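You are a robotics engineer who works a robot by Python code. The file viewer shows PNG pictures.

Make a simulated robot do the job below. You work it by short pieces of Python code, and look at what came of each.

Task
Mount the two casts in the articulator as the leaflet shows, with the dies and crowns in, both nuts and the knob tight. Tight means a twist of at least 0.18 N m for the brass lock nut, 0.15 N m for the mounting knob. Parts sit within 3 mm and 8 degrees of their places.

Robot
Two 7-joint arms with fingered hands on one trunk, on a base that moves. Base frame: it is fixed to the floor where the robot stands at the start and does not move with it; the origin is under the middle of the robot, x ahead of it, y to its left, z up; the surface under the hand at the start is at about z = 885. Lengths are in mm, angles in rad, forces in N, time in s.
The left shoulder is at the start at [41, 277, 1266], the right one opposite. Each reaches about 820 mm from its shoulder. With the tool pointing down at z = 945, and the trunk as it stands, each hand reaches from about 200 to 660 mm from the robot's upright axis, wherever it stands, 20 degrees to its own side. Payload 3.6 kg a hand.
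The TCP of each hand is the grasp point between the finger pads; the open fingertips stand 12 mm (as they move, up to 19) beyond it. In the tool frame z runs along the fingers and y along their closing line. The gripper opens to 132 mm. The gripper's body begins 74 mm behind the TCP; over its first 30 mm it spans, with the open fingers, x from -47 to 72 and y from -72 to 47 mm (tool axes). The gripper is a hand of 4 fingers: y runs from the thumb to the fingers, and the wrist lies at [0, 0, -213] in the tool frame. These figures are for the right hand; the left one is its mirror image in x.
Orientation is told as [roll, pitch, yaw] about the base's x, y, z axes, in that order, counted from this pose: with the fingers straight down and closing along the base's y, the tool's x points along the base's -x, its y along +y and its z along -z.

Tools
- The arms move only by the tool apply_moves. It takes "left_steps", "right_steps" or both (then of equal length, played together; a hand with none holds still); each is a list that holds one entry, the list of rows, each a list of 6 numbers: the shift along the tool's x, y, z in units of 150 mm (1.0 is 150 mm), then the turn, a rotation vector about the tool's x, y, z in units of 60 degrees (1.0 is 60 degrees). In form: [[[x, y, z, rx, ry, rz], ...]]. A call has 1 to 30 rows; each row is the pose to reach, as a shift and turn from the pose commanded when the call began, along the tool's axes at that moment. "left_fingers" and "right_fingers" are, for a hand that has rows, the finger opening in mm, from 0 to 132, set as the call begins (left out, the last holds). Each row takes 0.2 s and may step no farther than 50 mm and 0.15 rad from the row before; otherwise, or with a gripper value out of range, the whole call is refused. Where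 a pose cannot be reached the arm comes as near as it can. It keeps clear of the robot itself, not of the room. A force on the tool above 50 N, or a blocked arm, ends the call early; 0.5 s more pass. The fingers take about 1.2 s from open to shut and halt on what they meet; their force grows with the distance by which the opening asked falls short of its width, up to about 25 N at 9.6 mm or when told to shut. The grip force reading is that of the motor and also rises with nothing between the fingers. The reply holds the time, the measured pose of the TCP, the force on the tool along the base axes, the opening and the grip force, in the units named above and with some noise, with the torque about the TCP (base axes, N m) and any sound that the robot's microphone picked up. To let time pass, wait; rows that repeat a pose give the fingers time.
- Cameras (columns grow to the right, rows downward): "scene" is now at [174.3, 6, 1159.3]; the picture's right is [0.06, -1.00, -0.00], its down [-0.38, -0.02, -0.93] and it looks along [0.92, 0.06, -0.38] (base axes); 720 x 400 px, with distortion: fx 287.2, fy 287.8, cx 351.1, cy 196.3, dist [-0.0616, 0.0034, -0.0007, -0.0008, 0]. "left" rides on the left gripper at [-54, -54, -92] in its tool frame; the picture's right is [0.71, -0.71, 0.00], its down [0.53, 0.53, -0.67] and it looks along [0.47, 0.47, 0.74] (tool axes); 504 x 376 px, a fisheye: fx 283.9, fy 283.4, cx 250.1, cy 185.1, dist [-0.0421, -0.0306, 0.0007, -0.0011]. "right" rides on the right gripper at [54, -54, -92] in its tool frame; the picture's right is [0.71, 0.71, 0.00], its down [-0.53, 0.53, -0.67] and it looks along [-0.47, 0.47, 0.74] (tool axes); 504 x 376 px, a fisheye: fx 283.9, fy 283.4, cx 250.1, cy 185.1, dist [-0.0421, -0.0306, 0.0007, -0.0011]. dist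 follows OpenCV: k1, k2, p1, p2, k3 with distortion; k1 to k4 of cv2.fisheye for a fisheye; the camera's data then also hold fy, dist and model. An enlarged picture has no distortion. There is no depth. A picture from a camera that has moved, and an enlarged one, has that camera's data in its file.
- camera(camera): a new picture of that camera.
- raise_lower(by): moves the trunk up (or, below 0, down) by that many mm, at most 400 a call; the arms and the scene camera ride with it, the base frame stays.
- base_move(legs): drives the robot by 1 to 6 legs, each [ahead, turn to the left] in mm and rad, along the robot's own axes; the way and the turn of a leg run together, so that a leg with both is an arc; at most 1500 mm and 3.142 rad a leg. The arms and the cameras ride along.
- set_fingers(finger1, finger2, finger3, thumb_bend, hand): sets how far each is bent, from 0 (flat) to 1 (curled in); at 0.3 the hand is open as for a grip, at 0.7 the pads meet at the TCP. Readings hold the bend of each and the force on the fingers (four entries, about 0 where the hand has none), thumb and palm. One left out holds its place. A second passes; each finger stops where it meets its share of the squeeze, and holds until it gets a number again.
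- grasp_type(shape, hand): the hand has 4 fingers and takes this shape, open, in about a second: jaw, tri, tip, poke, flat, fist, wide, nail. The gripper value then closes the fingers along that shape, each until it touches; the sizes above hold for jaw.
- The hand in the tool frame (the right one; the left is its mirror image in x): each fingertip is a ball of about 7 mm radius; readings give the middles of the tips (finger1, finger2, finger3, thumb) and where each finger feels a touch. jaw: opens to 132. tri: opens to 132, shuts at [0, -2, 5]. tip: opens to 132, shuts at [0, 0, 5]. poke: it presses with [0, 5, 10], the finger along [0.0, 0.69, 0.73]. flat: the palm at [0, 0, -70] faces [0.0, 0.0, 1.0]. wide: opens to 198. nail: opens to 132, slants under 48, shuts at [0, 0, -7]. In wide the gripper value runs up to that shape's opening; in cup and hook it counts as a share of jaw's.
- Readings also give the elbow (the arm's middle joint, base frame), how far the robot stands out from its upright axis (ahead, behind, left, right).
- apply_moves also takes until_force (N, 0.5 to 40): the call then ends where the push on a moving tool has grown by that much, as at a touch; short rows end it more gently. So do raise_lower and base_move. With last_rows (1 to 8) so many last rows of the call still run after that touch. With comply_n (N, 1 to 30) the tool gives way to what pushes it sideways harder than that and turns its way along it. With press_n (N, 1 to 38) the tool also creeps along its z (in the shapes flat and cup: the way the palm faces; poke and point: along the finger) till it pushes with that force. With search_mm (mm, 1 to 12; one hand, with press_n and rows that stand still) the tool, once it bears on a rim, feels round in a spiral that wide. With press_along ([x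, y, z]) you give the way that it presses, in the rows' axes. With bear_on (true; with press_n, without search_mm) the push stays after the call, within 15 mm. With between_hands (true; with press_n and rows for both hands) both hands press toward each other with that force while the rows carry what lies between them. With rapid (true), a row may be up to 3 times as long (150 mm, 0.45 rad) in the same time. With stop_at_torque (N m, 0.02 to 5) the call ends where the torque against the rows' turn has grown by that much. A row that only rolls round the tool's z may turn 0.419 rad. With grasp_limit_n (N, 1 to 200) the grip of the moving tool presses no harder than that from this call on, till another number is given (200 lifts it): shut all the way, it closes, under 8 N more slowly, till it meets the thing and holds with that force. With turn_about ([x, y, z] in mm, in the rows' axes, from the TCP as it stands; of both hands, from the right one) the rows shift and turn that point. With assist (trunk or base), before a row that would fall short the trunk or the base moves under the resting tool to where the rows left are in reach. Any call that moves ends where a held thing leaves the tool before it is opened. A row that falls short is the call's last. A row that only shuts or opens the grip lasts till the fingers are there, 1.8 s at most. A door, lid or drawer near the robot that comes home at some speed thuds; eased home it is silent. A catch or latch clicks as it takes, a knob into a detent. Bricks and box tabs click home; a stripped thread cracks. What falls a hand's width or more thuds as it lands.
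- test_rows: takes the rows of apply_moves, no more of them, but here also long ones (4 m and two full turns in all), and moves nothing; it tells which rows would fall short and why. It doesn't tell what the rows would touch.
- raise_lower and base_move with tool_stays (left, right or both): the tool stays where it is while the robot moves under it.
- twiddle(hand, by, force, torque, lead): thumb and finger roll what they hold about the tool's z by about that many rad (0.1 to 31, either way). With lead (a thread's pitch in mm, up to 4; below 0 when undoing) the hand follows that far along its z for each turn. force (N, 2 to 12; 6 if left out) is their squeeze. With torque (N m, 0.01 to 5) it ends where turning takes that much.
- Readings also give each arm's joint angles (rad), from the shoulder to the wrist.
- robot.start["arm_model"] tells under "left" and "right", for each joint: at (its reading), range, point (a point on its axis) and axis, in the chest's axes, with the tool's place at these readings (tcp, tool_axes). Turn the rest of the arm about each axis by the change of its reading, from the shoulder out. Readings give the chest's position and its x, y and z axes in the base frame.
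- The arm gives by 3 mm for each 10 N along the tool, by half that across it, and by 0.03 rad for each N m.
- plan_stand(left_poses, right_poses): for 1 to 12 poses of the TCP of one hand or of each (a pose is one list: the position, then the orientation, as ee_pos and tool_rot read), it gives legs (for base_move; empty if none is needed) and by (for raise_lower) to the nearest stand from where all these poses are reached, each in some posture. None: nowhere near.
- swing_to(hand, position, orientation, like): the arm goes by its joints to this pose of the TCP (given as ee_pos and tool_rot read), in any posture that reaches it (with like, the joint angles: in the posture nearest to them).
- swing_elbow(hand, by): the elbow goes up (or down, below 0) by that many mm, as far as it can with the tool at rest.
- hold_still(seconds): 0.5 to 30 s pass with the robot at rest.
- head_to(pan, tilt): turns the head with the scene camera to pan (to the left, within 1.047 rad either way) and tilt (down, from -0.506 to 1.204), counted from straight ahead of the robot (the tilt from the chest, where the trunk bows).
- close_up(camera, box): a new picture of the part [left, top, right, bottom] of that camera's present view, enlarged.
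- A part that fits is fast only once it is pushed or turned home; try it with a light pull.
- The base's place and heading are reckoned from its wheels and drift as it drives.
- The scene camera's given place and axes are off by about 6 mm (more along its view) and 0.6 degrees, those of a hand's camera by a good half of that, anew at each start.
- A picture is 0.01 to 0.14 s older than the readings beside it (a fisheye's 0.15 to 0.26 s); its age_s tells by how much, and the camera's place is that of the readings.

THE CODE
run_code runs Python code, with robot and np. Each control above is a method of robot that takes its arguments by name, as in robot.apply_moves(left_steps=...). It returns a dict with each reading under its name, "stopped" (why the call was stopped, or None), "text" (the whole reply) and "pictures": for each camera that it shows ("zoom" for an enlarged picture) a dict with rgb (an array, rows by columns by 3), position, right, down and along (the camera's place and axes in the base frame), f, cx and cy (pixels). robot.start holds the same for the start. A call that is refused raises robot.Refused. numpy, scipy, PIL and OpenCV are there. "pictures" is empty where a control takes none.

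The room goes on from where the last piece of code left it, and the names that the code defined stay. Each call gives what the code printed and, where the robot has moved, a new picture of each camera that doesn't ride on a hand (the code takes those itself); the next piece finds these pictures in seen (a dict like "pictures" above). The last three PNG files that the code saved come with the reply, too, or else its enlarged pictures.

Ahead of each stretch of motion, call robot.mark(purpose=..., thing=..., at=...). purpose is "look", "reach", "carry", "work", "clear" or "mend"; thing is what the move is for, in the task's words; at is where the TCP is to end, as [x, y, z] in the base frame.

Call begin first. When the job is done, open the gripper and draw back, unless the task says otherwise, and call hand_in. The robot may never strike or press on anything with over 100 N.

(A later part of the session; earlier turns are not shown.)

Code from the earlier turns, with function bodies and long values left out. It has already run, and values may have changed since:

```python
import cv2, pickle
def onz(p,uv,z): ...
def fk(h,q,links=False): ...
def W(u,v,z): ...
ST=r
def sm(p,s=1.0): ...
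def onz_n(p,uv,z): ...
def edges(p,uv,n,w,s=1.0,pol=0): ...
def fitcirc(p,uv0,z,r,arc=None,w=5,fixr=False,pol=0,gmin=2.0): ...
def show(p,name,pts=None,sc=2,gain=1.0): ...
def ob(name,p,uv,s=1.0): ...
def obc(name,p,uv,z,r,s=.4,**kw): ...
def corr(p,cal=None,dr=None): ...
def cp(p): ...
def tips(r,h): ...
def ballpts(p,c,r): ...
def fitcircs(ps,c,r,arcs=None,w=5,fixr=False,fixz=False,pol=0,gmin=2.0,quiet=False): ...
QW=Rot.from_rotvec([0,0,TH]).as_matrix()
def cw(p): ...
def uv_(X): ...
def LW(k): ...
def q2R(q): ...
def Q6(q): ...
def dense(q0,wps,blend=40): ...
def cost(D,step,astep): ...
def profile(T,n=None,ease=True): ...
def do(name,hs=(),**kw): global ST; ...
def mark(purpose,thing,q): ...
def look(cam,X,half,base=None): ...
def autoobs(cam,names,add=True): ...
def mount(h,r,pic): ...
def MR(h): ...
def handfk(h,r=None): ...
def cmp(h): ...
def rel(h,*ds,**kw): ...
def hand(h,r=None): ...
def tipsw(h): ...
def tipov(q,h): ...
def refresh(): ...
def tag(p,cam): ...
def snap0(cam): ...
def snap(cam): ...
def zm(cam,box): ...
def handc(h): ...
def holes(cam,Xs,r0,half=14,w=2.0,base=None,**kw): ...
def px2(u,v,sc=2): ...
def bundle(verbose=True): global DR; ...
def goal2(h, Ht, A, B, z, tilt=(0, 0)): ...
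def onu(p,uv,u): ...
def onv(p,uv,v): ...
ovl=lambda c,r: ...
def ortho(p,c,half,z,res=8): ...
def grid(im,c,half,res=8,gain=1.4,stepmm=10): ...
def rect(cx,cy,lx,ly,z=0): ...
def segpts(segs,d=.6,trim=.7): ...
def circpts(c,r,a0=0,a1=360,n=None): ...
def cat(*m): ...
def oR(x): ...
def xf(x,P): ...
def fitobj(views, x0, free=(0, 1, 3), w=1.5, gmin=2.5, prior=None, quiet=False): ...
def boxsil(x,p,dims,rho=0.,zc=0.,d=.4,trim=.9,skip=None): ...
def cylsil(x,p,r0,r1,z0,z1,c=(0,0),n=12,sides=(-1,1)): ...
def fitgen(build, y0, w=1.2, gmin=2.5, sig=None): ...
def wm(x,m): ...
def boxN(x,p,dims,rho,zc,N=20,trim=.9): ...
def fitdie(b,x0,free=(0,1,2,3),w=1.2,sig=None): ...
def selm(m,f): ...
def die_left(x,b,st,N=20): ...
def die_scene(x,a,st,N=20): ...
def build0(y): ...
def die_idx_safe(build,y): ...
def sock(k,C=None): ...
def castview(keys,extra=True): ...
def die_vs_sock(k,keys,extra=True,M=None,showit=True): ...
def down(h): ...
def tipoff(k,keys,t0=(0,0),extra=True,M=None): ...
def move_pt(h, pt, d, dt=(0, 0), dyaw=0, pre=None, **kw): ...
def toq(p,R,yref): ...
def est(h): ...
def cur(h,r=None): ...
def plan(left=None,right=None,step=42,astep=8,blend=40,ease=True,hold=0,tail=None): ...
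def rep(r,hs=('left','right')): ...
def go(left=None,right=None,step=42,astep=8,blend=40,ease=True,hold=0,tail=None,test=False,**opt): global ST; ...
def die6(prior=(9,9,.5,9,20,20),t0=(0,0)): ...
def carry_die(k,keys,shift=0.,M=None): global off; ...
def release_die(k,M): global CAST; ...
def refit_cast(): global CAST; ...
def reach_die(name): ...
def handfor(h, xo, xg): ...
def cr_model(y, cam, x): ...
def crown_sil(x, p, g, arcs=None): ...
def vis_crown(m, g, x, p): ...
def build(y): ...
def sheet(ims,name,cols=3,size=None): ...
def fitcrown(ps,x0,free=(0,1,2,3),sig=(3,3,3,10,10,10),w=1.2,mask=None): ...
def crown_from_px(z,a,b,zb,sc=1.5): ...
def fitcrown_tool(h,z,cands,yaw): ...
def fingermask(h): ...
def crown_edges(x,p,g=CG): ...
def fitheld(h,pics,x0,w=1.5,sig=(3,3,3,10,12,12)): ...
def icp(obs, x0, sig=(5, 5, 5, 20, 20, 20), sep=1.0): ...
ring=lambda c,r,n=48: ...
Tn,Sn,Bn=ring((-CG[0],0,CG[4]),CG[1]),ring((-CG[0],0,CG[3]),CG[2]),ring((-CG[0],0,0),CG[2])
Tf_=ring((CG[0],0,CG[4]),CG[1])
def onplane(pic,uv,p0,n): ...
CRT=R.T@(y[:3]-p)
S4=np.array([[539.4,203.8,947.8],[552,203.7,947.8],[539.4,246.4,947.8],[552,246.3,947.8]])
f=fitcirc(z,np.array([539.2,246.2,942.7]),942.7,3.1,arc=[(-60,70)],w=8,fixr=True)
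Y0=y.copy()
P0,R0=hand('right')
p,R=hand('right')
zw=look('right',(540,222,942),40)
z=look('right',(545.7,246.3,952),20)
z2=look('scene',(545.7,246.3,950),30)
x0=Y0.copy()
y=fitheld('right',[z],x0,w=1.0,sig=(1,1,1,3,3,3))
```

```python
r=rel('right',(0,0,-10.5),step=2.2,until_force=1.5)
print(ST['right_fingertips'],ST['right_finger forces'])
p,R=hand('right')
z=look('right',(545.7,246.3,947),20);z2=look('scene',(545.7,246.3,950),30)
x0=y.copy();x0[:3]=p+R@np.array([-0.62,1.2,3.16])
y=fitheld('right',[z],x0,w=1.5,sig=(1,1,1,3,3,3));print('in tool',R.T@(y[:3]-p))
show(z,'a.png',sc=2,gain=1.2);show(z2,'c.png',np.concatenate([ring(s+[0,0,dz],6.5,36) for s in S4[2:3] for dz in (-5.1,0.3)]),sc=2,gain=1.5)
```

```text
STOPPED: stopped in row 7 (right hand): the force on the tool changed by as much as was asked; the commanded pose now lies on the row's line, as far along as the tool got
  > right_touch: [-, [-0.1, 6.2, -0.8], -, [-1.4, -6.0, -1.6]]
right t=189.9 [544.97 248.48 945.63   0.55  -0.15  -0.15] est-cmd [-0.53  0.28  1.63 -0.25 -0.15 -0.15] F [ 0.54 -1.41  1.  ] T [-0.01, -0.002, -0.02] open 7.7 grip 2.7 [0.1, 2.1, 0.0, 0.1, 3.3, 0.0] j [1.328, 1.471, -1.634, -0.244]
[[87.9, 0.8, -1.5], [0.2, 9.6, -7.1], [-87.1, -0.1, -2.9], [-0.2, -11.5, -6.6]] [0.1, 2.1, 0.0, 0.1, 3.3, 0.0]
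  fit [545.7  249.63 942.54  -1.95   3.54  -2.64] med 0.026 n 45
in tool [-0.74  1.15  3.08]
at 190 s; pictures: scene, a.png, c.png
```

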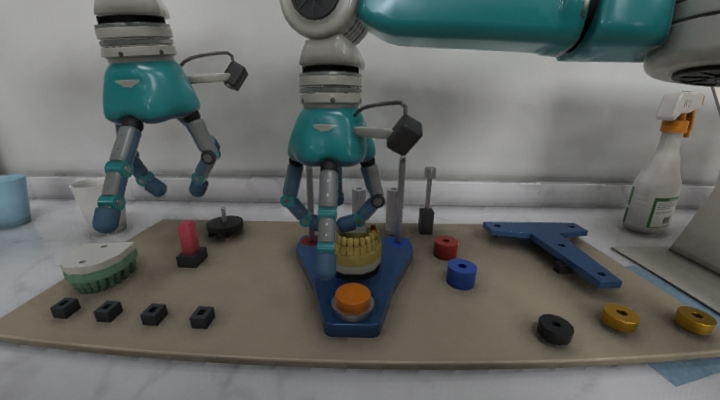

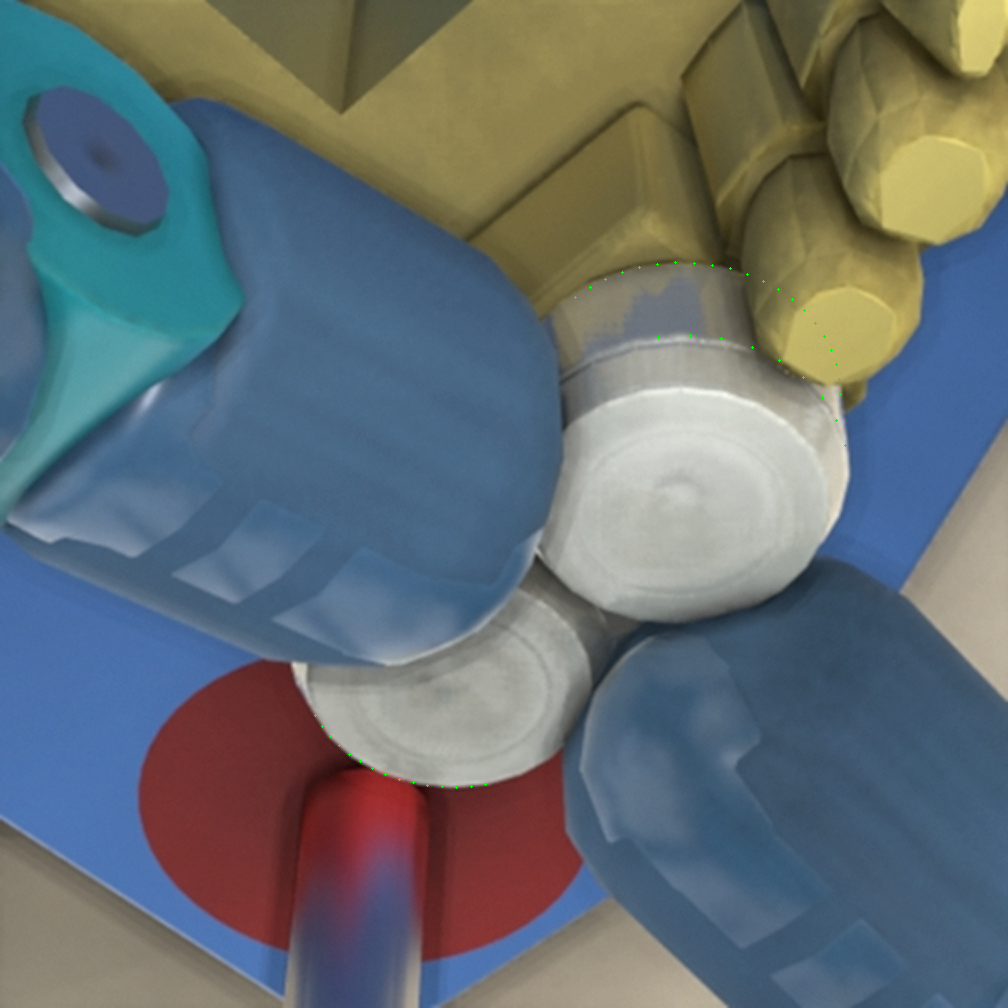

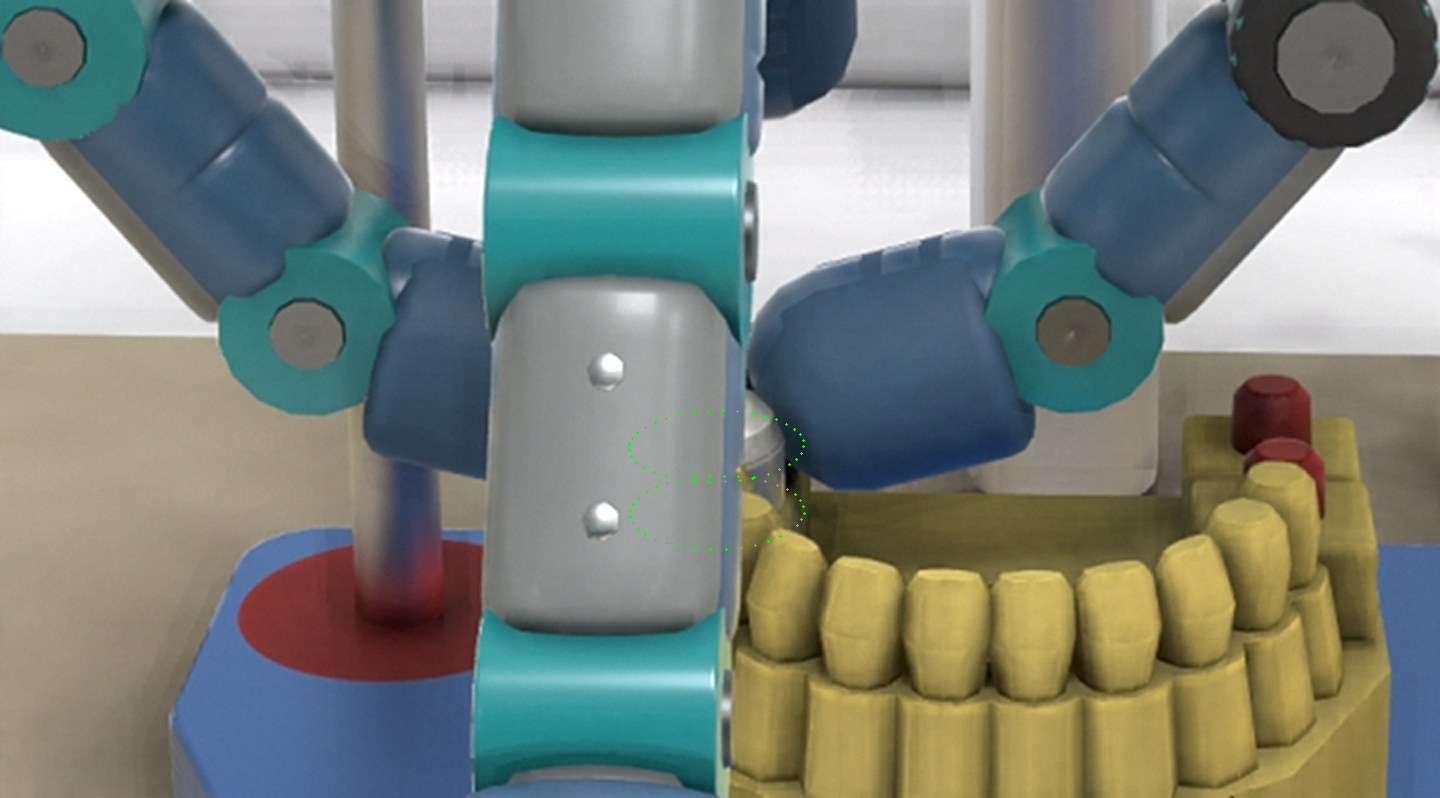

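```python
mark('clear','crown pair',(545,247.5,965))
r=rel('right',(0,-0.8,0),right_fingers=17,hold=1)
print(ST['right_fingertips'],ST['right_finger forces'])
r=rel('right',(0,0,20),step=9,hold=2)
print(ST['right_fingertips'],ST['right_finger forces'])
z=look('right',(545.7,246.3,947),20);z3=look('left',(545.7,246.3,947),25)
xs=Q6([545.7,246.35,942.7,-0.3]);pts=np.concatenate([xf(xs,m) for m in (Tn,Bn,Tf_)])
show(z,'a.png',pts,sc=2,gain=1.2);show(z3,'b.png',None,sc=1.5,gain=1.2)
```

```text
right t=191.2 [544.24 247.31 945.02   0.57  -0.2   -0.08] est-cmd [-0.73 -0.37 -0.61  0.02 -0.05  0.07] F [ 0.15  0.24 -0.3 ] T [0.0, 0.0, -0.01] open 17.0 grip 0.2 [0.0, 0.0, 0.1, 0.1, 0.1, 0.0] j [1.337, 1.47, -1.634, -0.241]
[[96.1, 0.0, -9.6], [0.1, 14.8, -7.1], [-95.8, -0.5, -9.1], [0.6, -15.5, -7.1]] [0.0, 0.0, 0.1, 0.1, 0.1, 0.0]
  > right_mean force: [-0.24, 0.58, -0.24]
right t=192.5 [543.8  247.34 966.3    0.57  -0.17  -0.12] est-cmd [-1.17 -0.35  0.67  0.01 -0.02  0.03] F [-0.95 -0.33 -0.2 ] T [-0.024, 0.015, 0.0] open 17.0 grip 0.2 [0.0, 0.0, 0.1, 0.0, 0.1, 0.0] j [1.335, 1.494, -1.667, -0.239]
[[93.9, -0.5, -7.3], [0.1, 14.8, -7.1], [-93.9, -0.1, -8.5], [0.6, -15.5, -7.1]] [0.0, 0.0, 0.1, 0.0, 0.1, 0.0]
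at 193 s; pictures: scene, a.png, b.png
```

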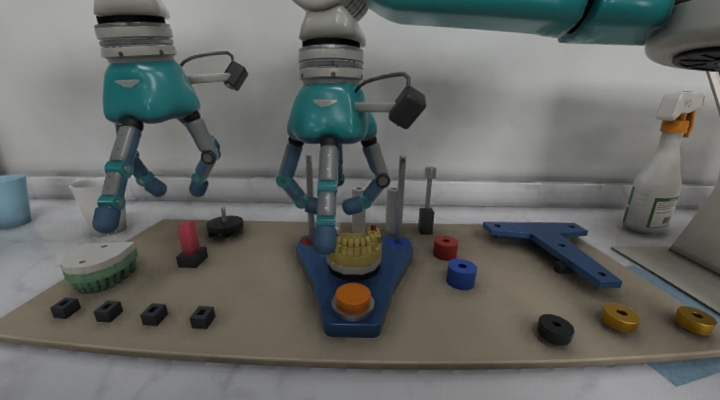

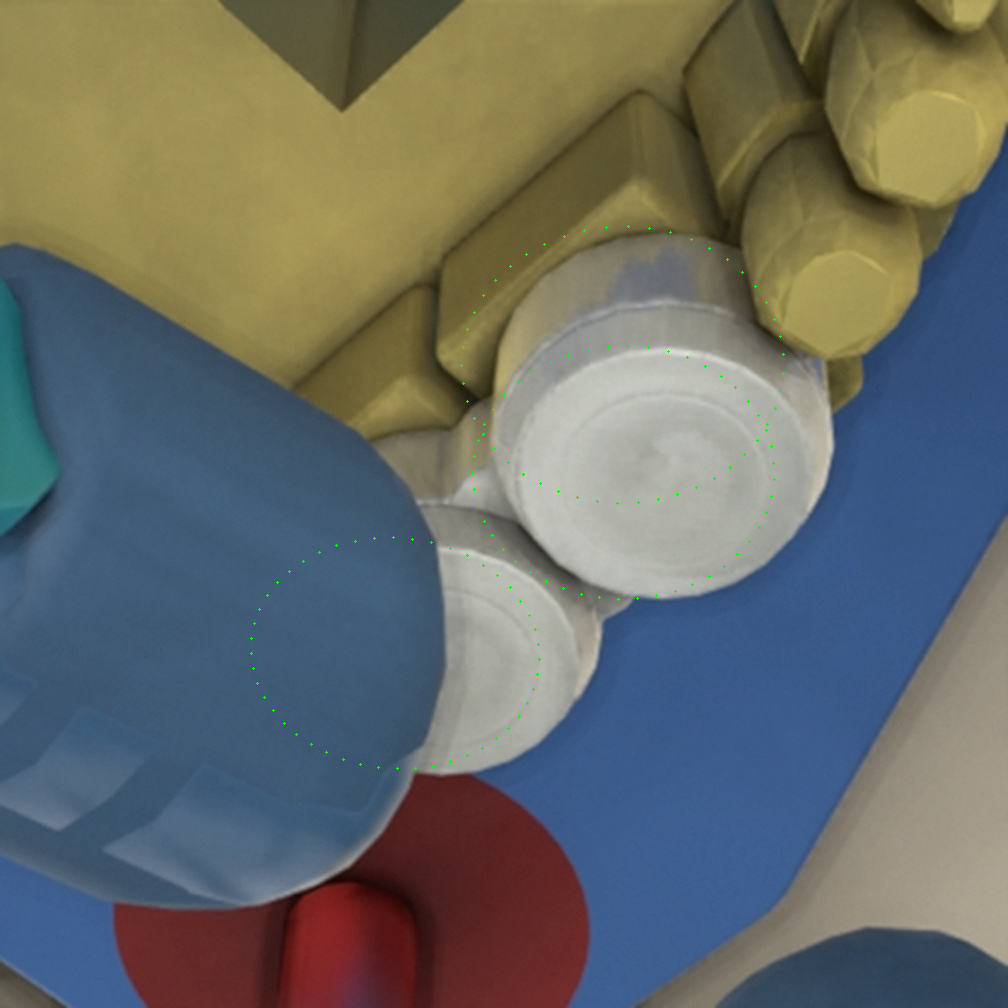

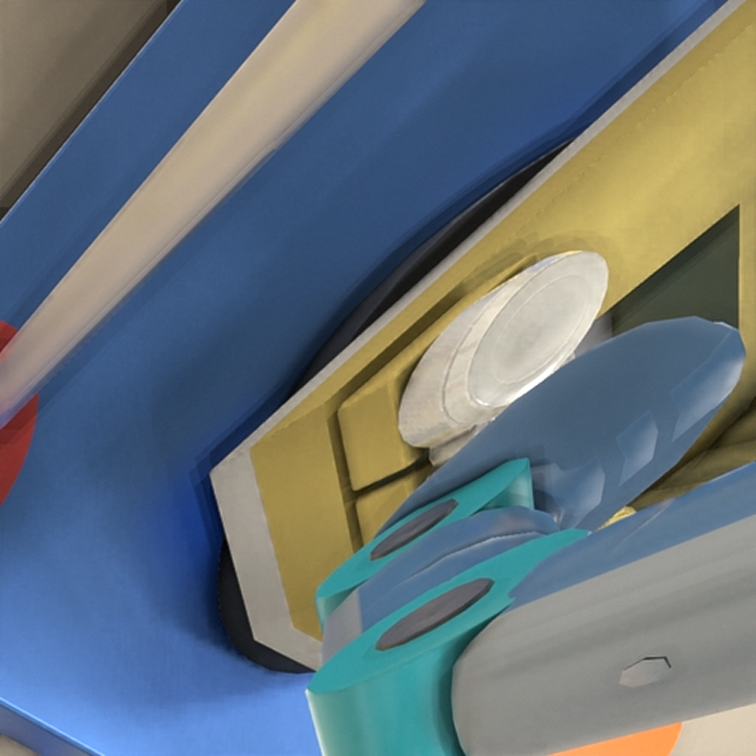

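```python
mark('reach','crown pair',(670,-66,907))
r=go(right=[(544,243,1050,0,0,0),(560,190,1052,-3,0,0),(610,20,1020,-10,0,0)],step=45)
r=do('grasp_type',('right',),hand='right',shape='jaw')
print('elbow',QW.T@np.array(ST['right_elbow']))
z2=look('scene',(545.7,225,947),36)
xs=Q6([545.7,246.35,942.7,-0.3]);pts=np.concatenate([xf(xs,m) for m in (Tn,Bn,Tf_)])
show(z2,'a.png',pts,sc=2,gain=1.5)
z=look('right',(670,-66,897),60);show(z,'b.png',sc=1.5,gain=1.2)
```

```text
right t=194.8 [ 611.92   19.78 1019.11   -9.8    -0.01    0.41] est-cmd [ 1.92 -0.22 -0.89  0.2  -0.01  0.41] F [-0.02  0.51 -0.2 ] T [0.021, -0.046, 0.02] open 17.1 grip 0.0 [0.1, 0.0, 0.0, 0.1, 0.0, 0.0] j [1.464, 1.616, -1.721, -0.463]
right t=195.7 [ 612.28   19.53 1019.51   -9.79   -0.08    0.39] est-cmd [ 2.28 -0.47 -0.49  0.21 -0.08  0.39] F [ 0.58 -0.27 -0.3 ] T [-0.019, -0.005, 0.02] open 127.1 grip 0.1 [0.0, 0.1, 0.0, 0.1, 0.0, 0.1] j [1.463, 1.614, -1.723, -0.464]
elbow [ 420.71 -190.94 1191.9 ]
at 196 s; pictures: scene, a.png, b.png
```

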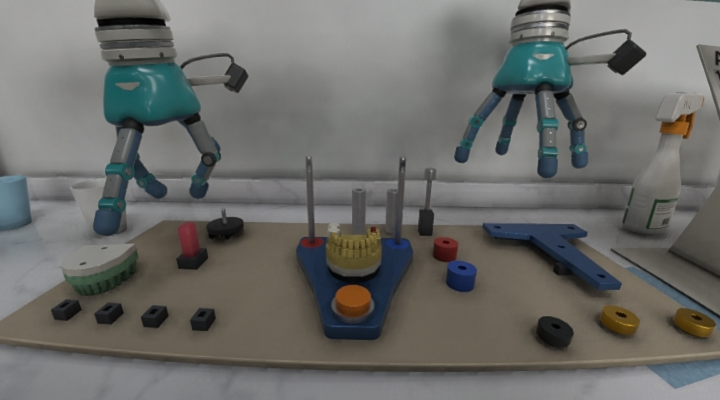

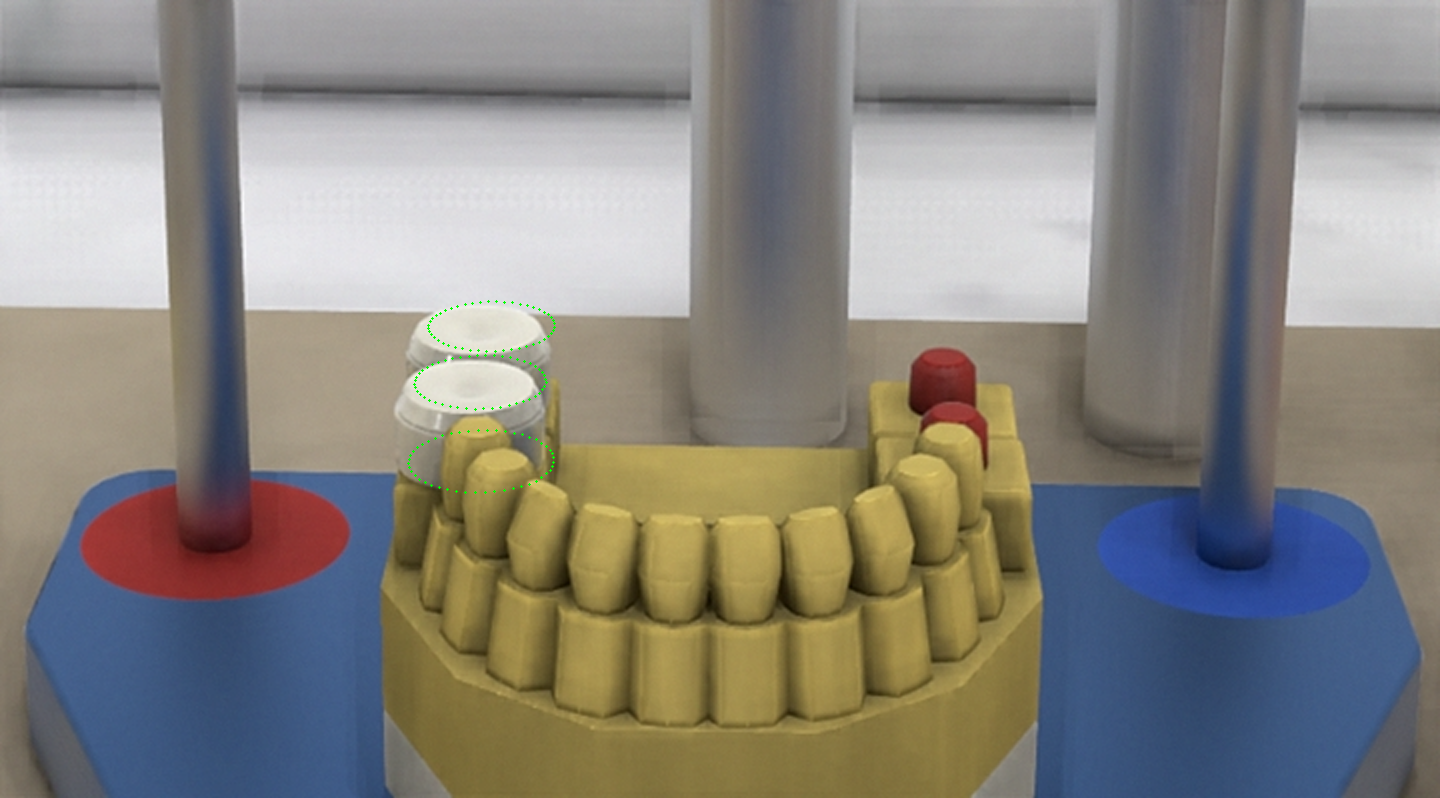

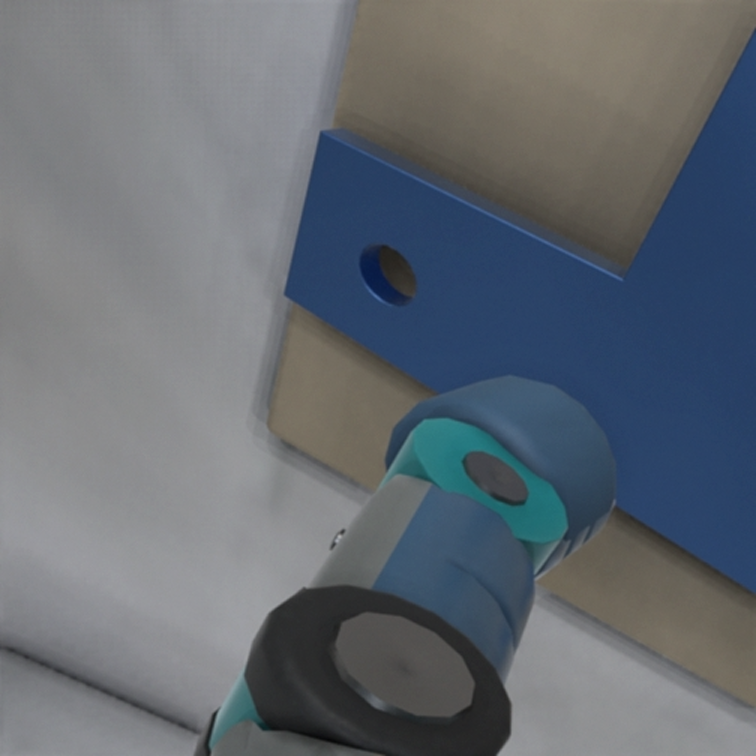

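```python
r=do('swing_elbow',('right',),hand='right',by=100)
def elb(h): return QW.T@np.array(ST[h+'_elbow'])
print('elbow',elb('right'))
r=go(right=[(668,-55,985,-15,0,0),(670,-66,965,-15,0,0)],right_fingers=40,step=35,hold=2)
print('elbow',elb('right'),ST['right_fingertips'])
z=look('right',(670,-66,897),35);show(z,'b.png',sc=1.5,gain=1.2)
```

```text
right t=197.2 [ 612.31   20.55 1018.98   -9.78   -0.01    0.42] est-cmd [ 2.31  0.55 -1.02  0.22 -0.01  0.42] F [0.61 0.04 0.1 ] T [-0.005, -0.022, 0.01] open 131.7 grip 0.0 [0.0, 0.0, 0.0, 0.0, 0.0, 0.0] j [1.466, 2.032, -1.332, -0.565]
elbow [ 403.39 -172.43 1291.5 ]
  > right_mean force: [-0.3, -0.16, 0.18]
right t=199.1 [669.13 -66.28 963.59 -14.82   0.06   0.42] est-cmd [-0.87 -0.28 -1.41  0.18  0.06  0.42] F [-1.07  0.16 -1.1 ] T [-0.003, -0.031, 0.0] open 45.5 grip 2.1 [0.1, 0.0, 0.1, 0.0, 0.1, 0.0] j [1.176, 2.012, -1.302, -0.784]
elbow [ 411.67 -186.6  1243.3 ] [[26.7, 0.0, 5.3], [0.3, 26.3, 5.3], [-26.8, 0.0, 5.1], [0.0, -31.6, 4.8]]
at 199 s; pictures: scene, b.png
```

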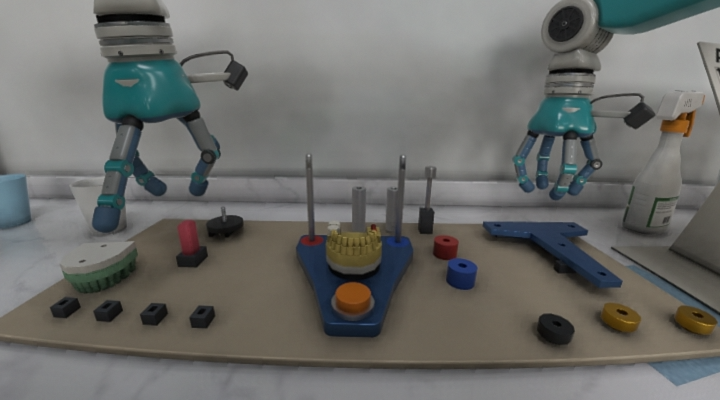

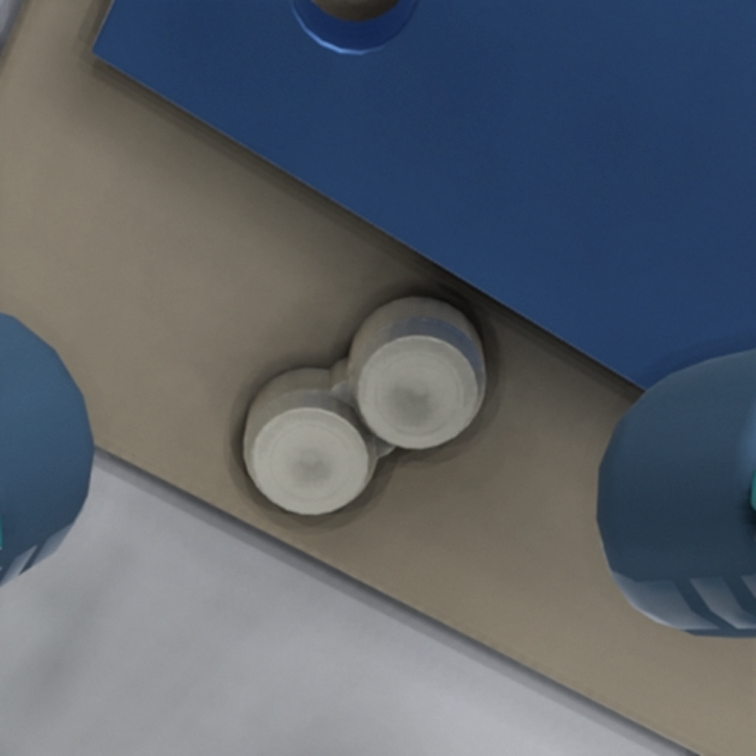

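```python
p,R=hand('right')
x0=crown_from_px(z,(417,392),(310,460),892.6)
x=fitcrown([z],x0,w=1.2,free=(0,1,3));print('rel',x[:3]-p)
print('T edge',[onz(z,np.array(u)/1.5,913.1) for u in ((92,52),(370,222),(640,392))])
print('board edge',[onz(z,np.array(u)/1.5,892.6) for u in ((100,449),(400,598),(690,748))])
pr=cw(snap('right'));show(pr,'a.png',sc=2.5,gain=1.3)
```

```text
fit [671.16 -66.91 892.6  -25.98   0.     0.  ] med 0.085 mm n 72
rel [  2.03  -0.63 -70.99]
T edge [array([ 649.  , -103.64,  913.1 ]), array([649.4 , -78.56, 913.1 ]), array([650.22, -50.6 , 913.1 ])]
board edge [array([690.2 , -87.28, 892.6 ]), array([689.84, -51.49, 892.6 ]), array([690.14, -11.54, 892.6 ])]
at 199 s; pictures: a.png
```

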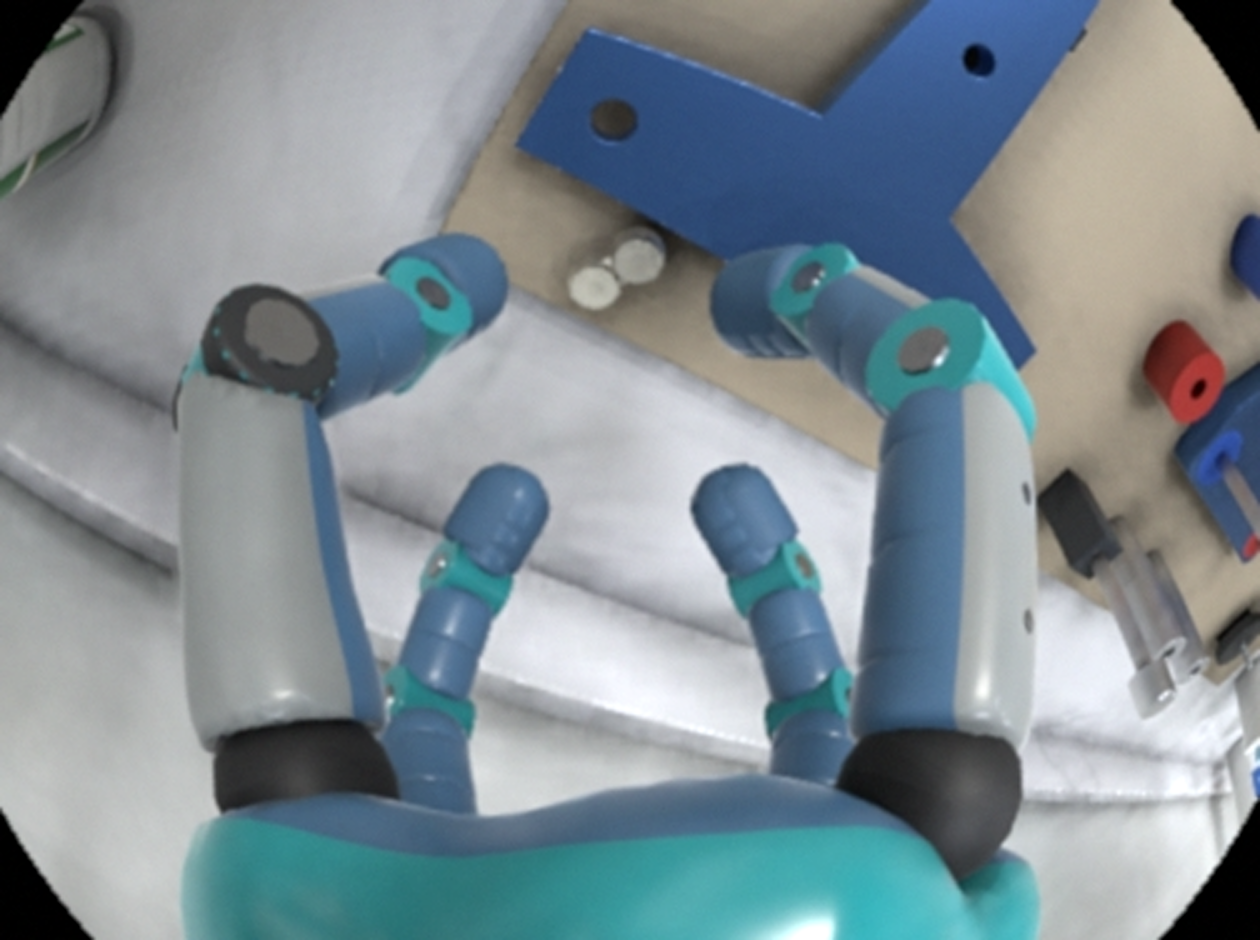

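```python
r=do('set_fingers',('right',),hand='right',finger1=1.0,finger2=0.625,thumb_bend=0.625,finger3=0.56)
c=cur('right');q=np.array([c[0]+1.3,c[1]-0.6,935,-15,0,-0.3])
r=go(right=[q],step=6,hold=2)
print('elbow',elb('right'),ST['right_fingertips'],ST['right_bend'])
z=look('right',(671,-66.9,897),30);p,R=hand('right')
x=fitcrown_tool('right',z,[tuple(R.T@(np.array([670.5+a,-66.9+b,892.3])-p)) for a in (-2,0,2) for b in (-2,0,2)],-26)
show(z,'b.png',sc=1.5,gain=1.2)
```

```text
> right_mean force: [0.03, -0.2, -0.1]
right t=200.4 [669.22 -66.22 963.59 -14.86   0.06   0.42] est-cmd [-0.78 -0.22 -1.41  0.14  0.06  0.42] F [-1.35  0.5   0.6 ] T [0.005, -0.019, -0.01] open 9.9 grip 0.1 [0.0, 0.0, 0.0, 0.0, 0.0, 0.0] j [1.176, 2.012, -1.302, -0.782]
  > right_mean force: [-0.31, 0.07, -0.1]
right t=202.7 [671.72 -66.58 933.06 -14.86   0.11  -0.06] est-cmd [ 0.42  0.02 -1.94  0.14  0.11  0.24] F [ 0.27  0.58 -0.2 ] T [-0.002, 0.01, 0.0] open 14.1 grip 0.1 [0.0, 0.0, 0.0, 0.1, 0.0, 0.0] j [1.168, 1.981, -1.248, -0.778]
elbow [ 419.17 -186.16 1226.9 ] [[-6.2, -0.7, -14.4], [-0.1, 20.5, 5.0], [-28.9, 1.3, 5.0], [0.3, -20.6, 4.9]] [0.83, 0.62, 0.56, 0.62]
  fit [672.13 -65.67 891.59 -25.06   0.     0.  ] med 0.070 mm n 71
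in tool [-0.15  0.9  41.48]
at 203 s; pictures: scene, b.png
```

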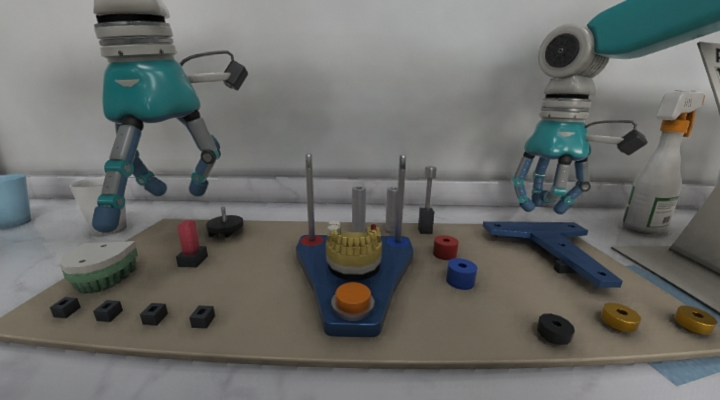

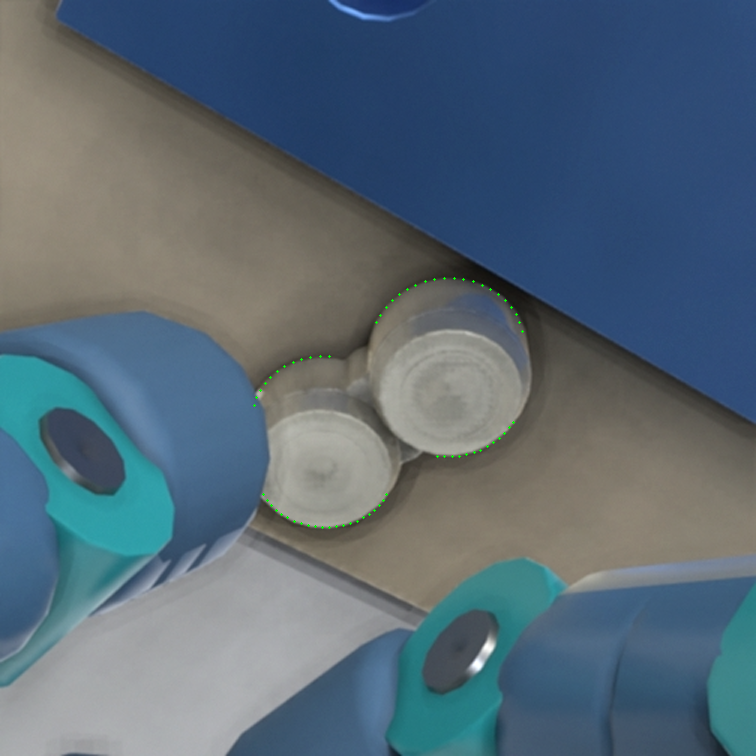

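```python
c=cur('right');q=np.array([c[0]+0.2,c[1]+0.3,911,-12,0,-0.3])
r=go(right=[q],step=6,tail=[2,1.5,1.5,1.5,1.5],until_force=1.5)
print('elbow',elb('right'),ST['right_fingertips'],ST['right_bend'],ST['right_finger forces'])
z=look('right',(671,-66.9,897),30);p,R=hand('right')
x=fitcrown_tool('right',z,[tuple(R.T@(np.array([671+a,-66.5+b,892.0])-p)) for a in (-2,0,2) for b in (-2,0,2)],-26)
show(z,'b.png',sc=1.5,gain=1.2)
```

```text
STOPPED: stopped in row 11 (right hand): the force on the tool changed by as much as was asked; the commanded pose now lies on the row's line, as far along as the tool got
  > right_touch: [-, [2.0, 19.4, 13.6], -, [2.2, -21.0, 11.8]]
  > the right forearm leant on something, up to 15 N
right t=205.3 [671.41 -66.47 905.68 -11.88   0.13  -0.39] est-cmd [-0.09 -0.17  2.68  0.12  0.13 -0.09] F [ 1.43 -0.38  3.1 ] T [0.012, -0.007, -0.01] open 32.8 grip 1.6 [0.1, 0.7, 0.0, 0.0, 1.4, 0.0] j [1.164, 1.948, -1.203, -0.82]
elbow [ 419.35 -185.2  1211.1 ] [[-18.1, 0.3, -34.7], [-0.1, 20.5, 5.0], [-28.9, 1.3, 5.0], [0.6, -19.0, 5.4]] [0.98, 0.62, 0.56, 0.62] [0.1, 0.7, 0.0, 0.0, 1.4, 0.0]
  fit [675.02 -64.73 891.01 -24.51   0.     0.  ] med 0.052 mm n 65
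in tool [-3.08  2.4  14.69]
at 206 s; pictures: scene, b.png
```

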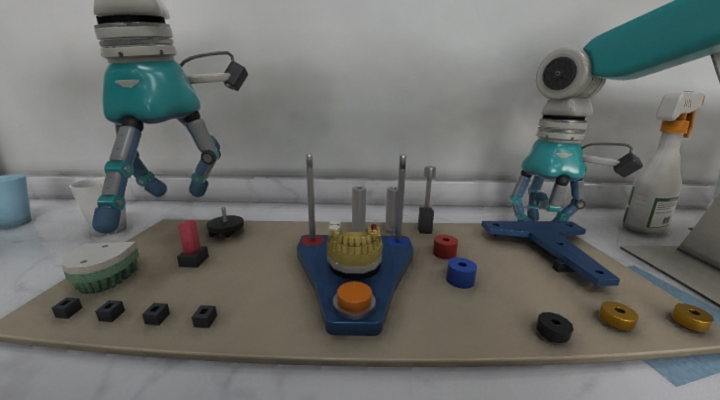

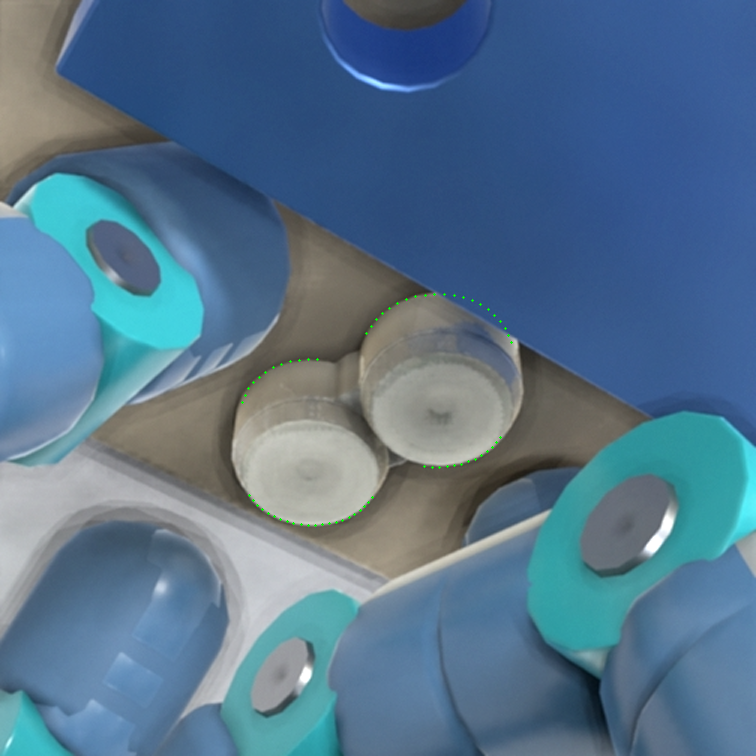

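```python
print(ST['text'])
s=snap('scene');a=zm('scene',[600,0,720,100]);b=zm('scene',[580,190,720,320])
sheet([cv2.resize(np.asarray(a['rgb']),None,fx=1,fy=1),np.asarray(b['rgb'])],'a.png',cols=2,size=600)
pr=cw(snap('right'));pl=cw(snap('left'));sheet([show(pr,None,sc=2),show(pl,None,sc=2)],'b.png',cols=2,size=700)
```

```text
time_s: 205.3
left_ee_pos: [637.2, 281.7, 990.9]
left_tool_rot: [0.002, -0.176, -0.233]
left_wrist_force: [0.2, -0.3, 0.2]
left_torque: [0.02, -0.02, -0.03]
left_opening: 27.6
left_finger_force: 0.0
left_shape: tip
left_bend: [0.06, 0.62, 0.05, 0.62]
left_finger forces: [0.0, 0.1, 0.0, 0.0, 0.0, 0.0]
left_fingertips: [[-96.6, 0.7, -10.3], [-0.2, 21.4, 4.6], [97.4, -0.1, -10.2], [0.4, -20.4, 4.8]]
left_joint angles: [1.443, 0.99, -1.185, 1.899, -1.648, 1.538, -0.379]
left_elbow: [527.6, 571.5, 1192.1]
right_ee_pos: [638.1, -219.6, 907.5]
right_tool_rot: [0.004, -0.007, -0.44]
right_wrist_force: [1.3, -0.7, 3.1]
right_torque: [0.01, -0.01, -0.01]
right_opening: 32.8
right_finger_force: 1.6
right_shape: fingers
right_bend: [0.98, 0.62, 0.56, 0.62]
right_finger forces: [0.1, 0.7, 0.0, 0.0, 1.4, 0.0]
right_fingertips: [[-18.1, 0.3, -34.7], [-0.1, 20.5, 5.0], [-28.9, 1.3, 5.0], [0.6, -19.0, 5.4]]
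right_touch: [-, [2.0, 19.4, 13.6], -, [2.2, -21.0, 11.8]]
right_joint angles: [1.627, 0.86, -1.815, 1.164, 1.948, -1.203, -0.82]
right_elbow: [365.5, -276.7, 1211.1]
right joints allow a turn about the tool's z of: [4.014, -2.094]
the right forearm leant on something, up to 15 N
trunk travel left (down, up): [-426.0, 249.0]
robot x, y, heading: [133.5, 190.3, -0.21]
stands out: [641.0, 261.0, 514.0, 486.0]
chest position: [142.3, 192.3, 1148.6]
chest axes: [[0.9766, -0.2133, -0.0289], [0.2134, 0.977, -0.0002], [0.0283, -0.006, 0.9996]]
head pan, tilt: [0.0, 0.3]
stopped in row 11 (right hand): the force on the tool changed by as much as was asked; the commanded pose now lies on the row's line, as far along as the tool got
at 206 s; pictures: a.png, b.png
```

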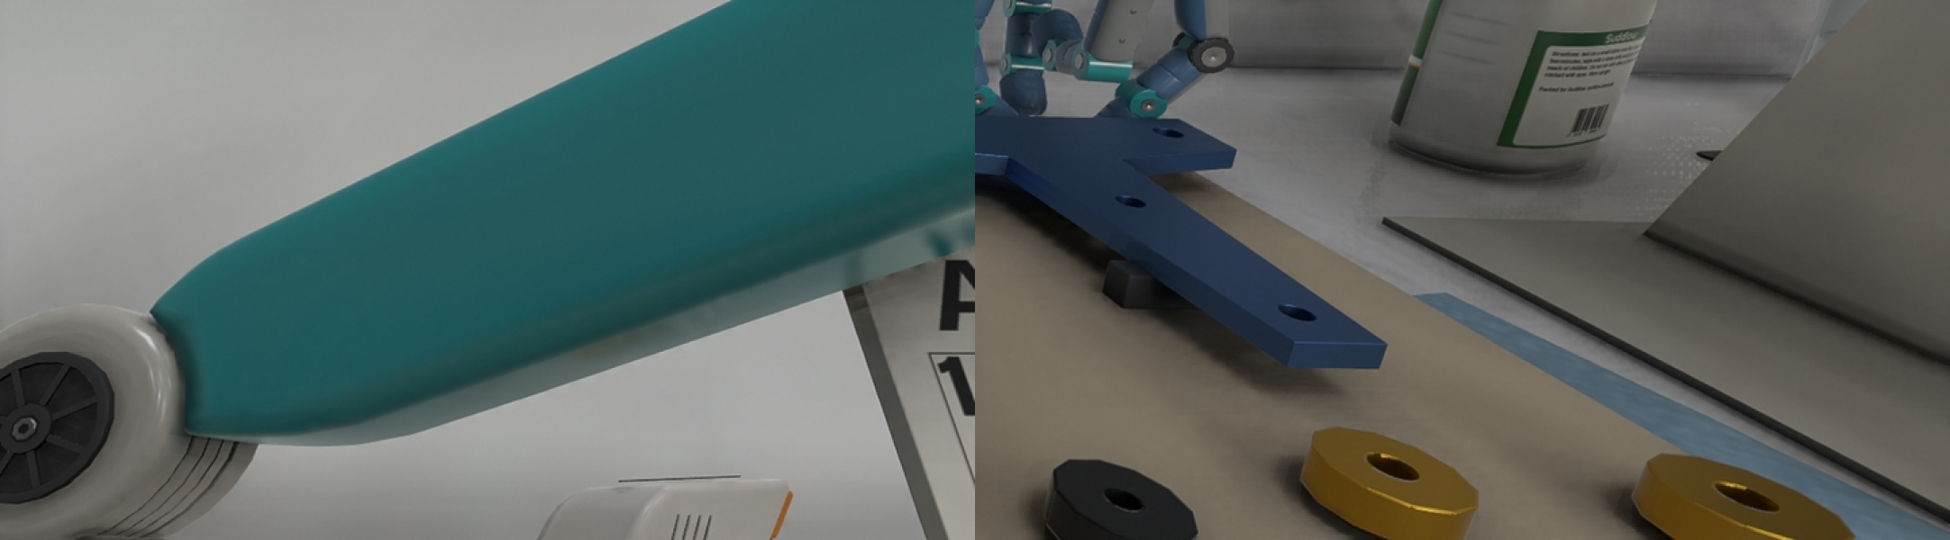

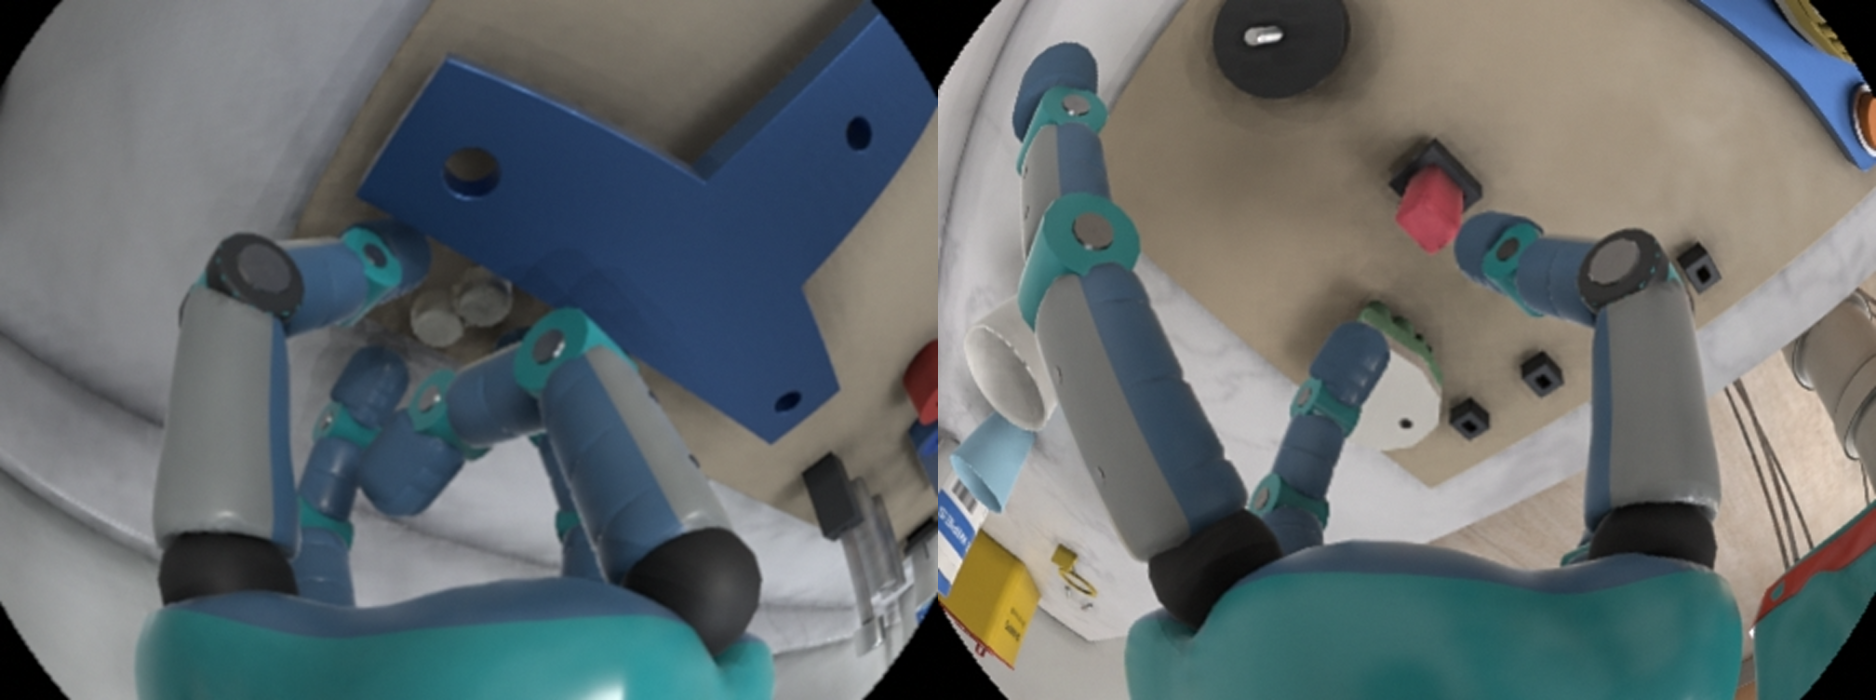

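```python
old=cw(seen['scene']) if False else None
mark('mend','leaflet stand (forearm off it)',cur('right'))
r=do('swing_elbow',('right',),hand='right',by=70)
print('elbow',elb('right'),ST['right_finger forces']);print([l for l in ST['text'].split('\n') if 'leant' in l or 'sound' in l])
s=cw(snap('scene'));a=cw(zm('scene',[640,0,720,100]));b=cw(zm('scene',[580,190,720,320]))
sheet([np.asarray(a['rgb']),np.asarray(b['rgb'])],'a.png',cols=2,size=600);show(s,'b.png',sc=2)
```

```text
> right_touch: [-, [1.5, 18.8, 12.7], [-29.0, -4.1, 12.5], [2.9, -21.1, 13.3]]
right t=207.0 [671.45 -66.33 905.96 -11.87   0.27  -0.4 ] est-cmd [ 0.04  0.15  0.28  0.01  0.14 -0.01] F [0.91 1.35 2.3 ] T [-0.003, -0.031, 0.01] open 35.6 grip 0.8 [0.1, 1.1, 0.4, 0.1, 0.5, 0.0] j [1.157, 2.531, -0.944, -1.052]
elbow [ 429.46 -127.11 1265.5 ] [0.1, 1.1, 0.4, 0.1, 0.5, 0.0]
[]
at 207 s; pictures: scene, a.png, b.png
```

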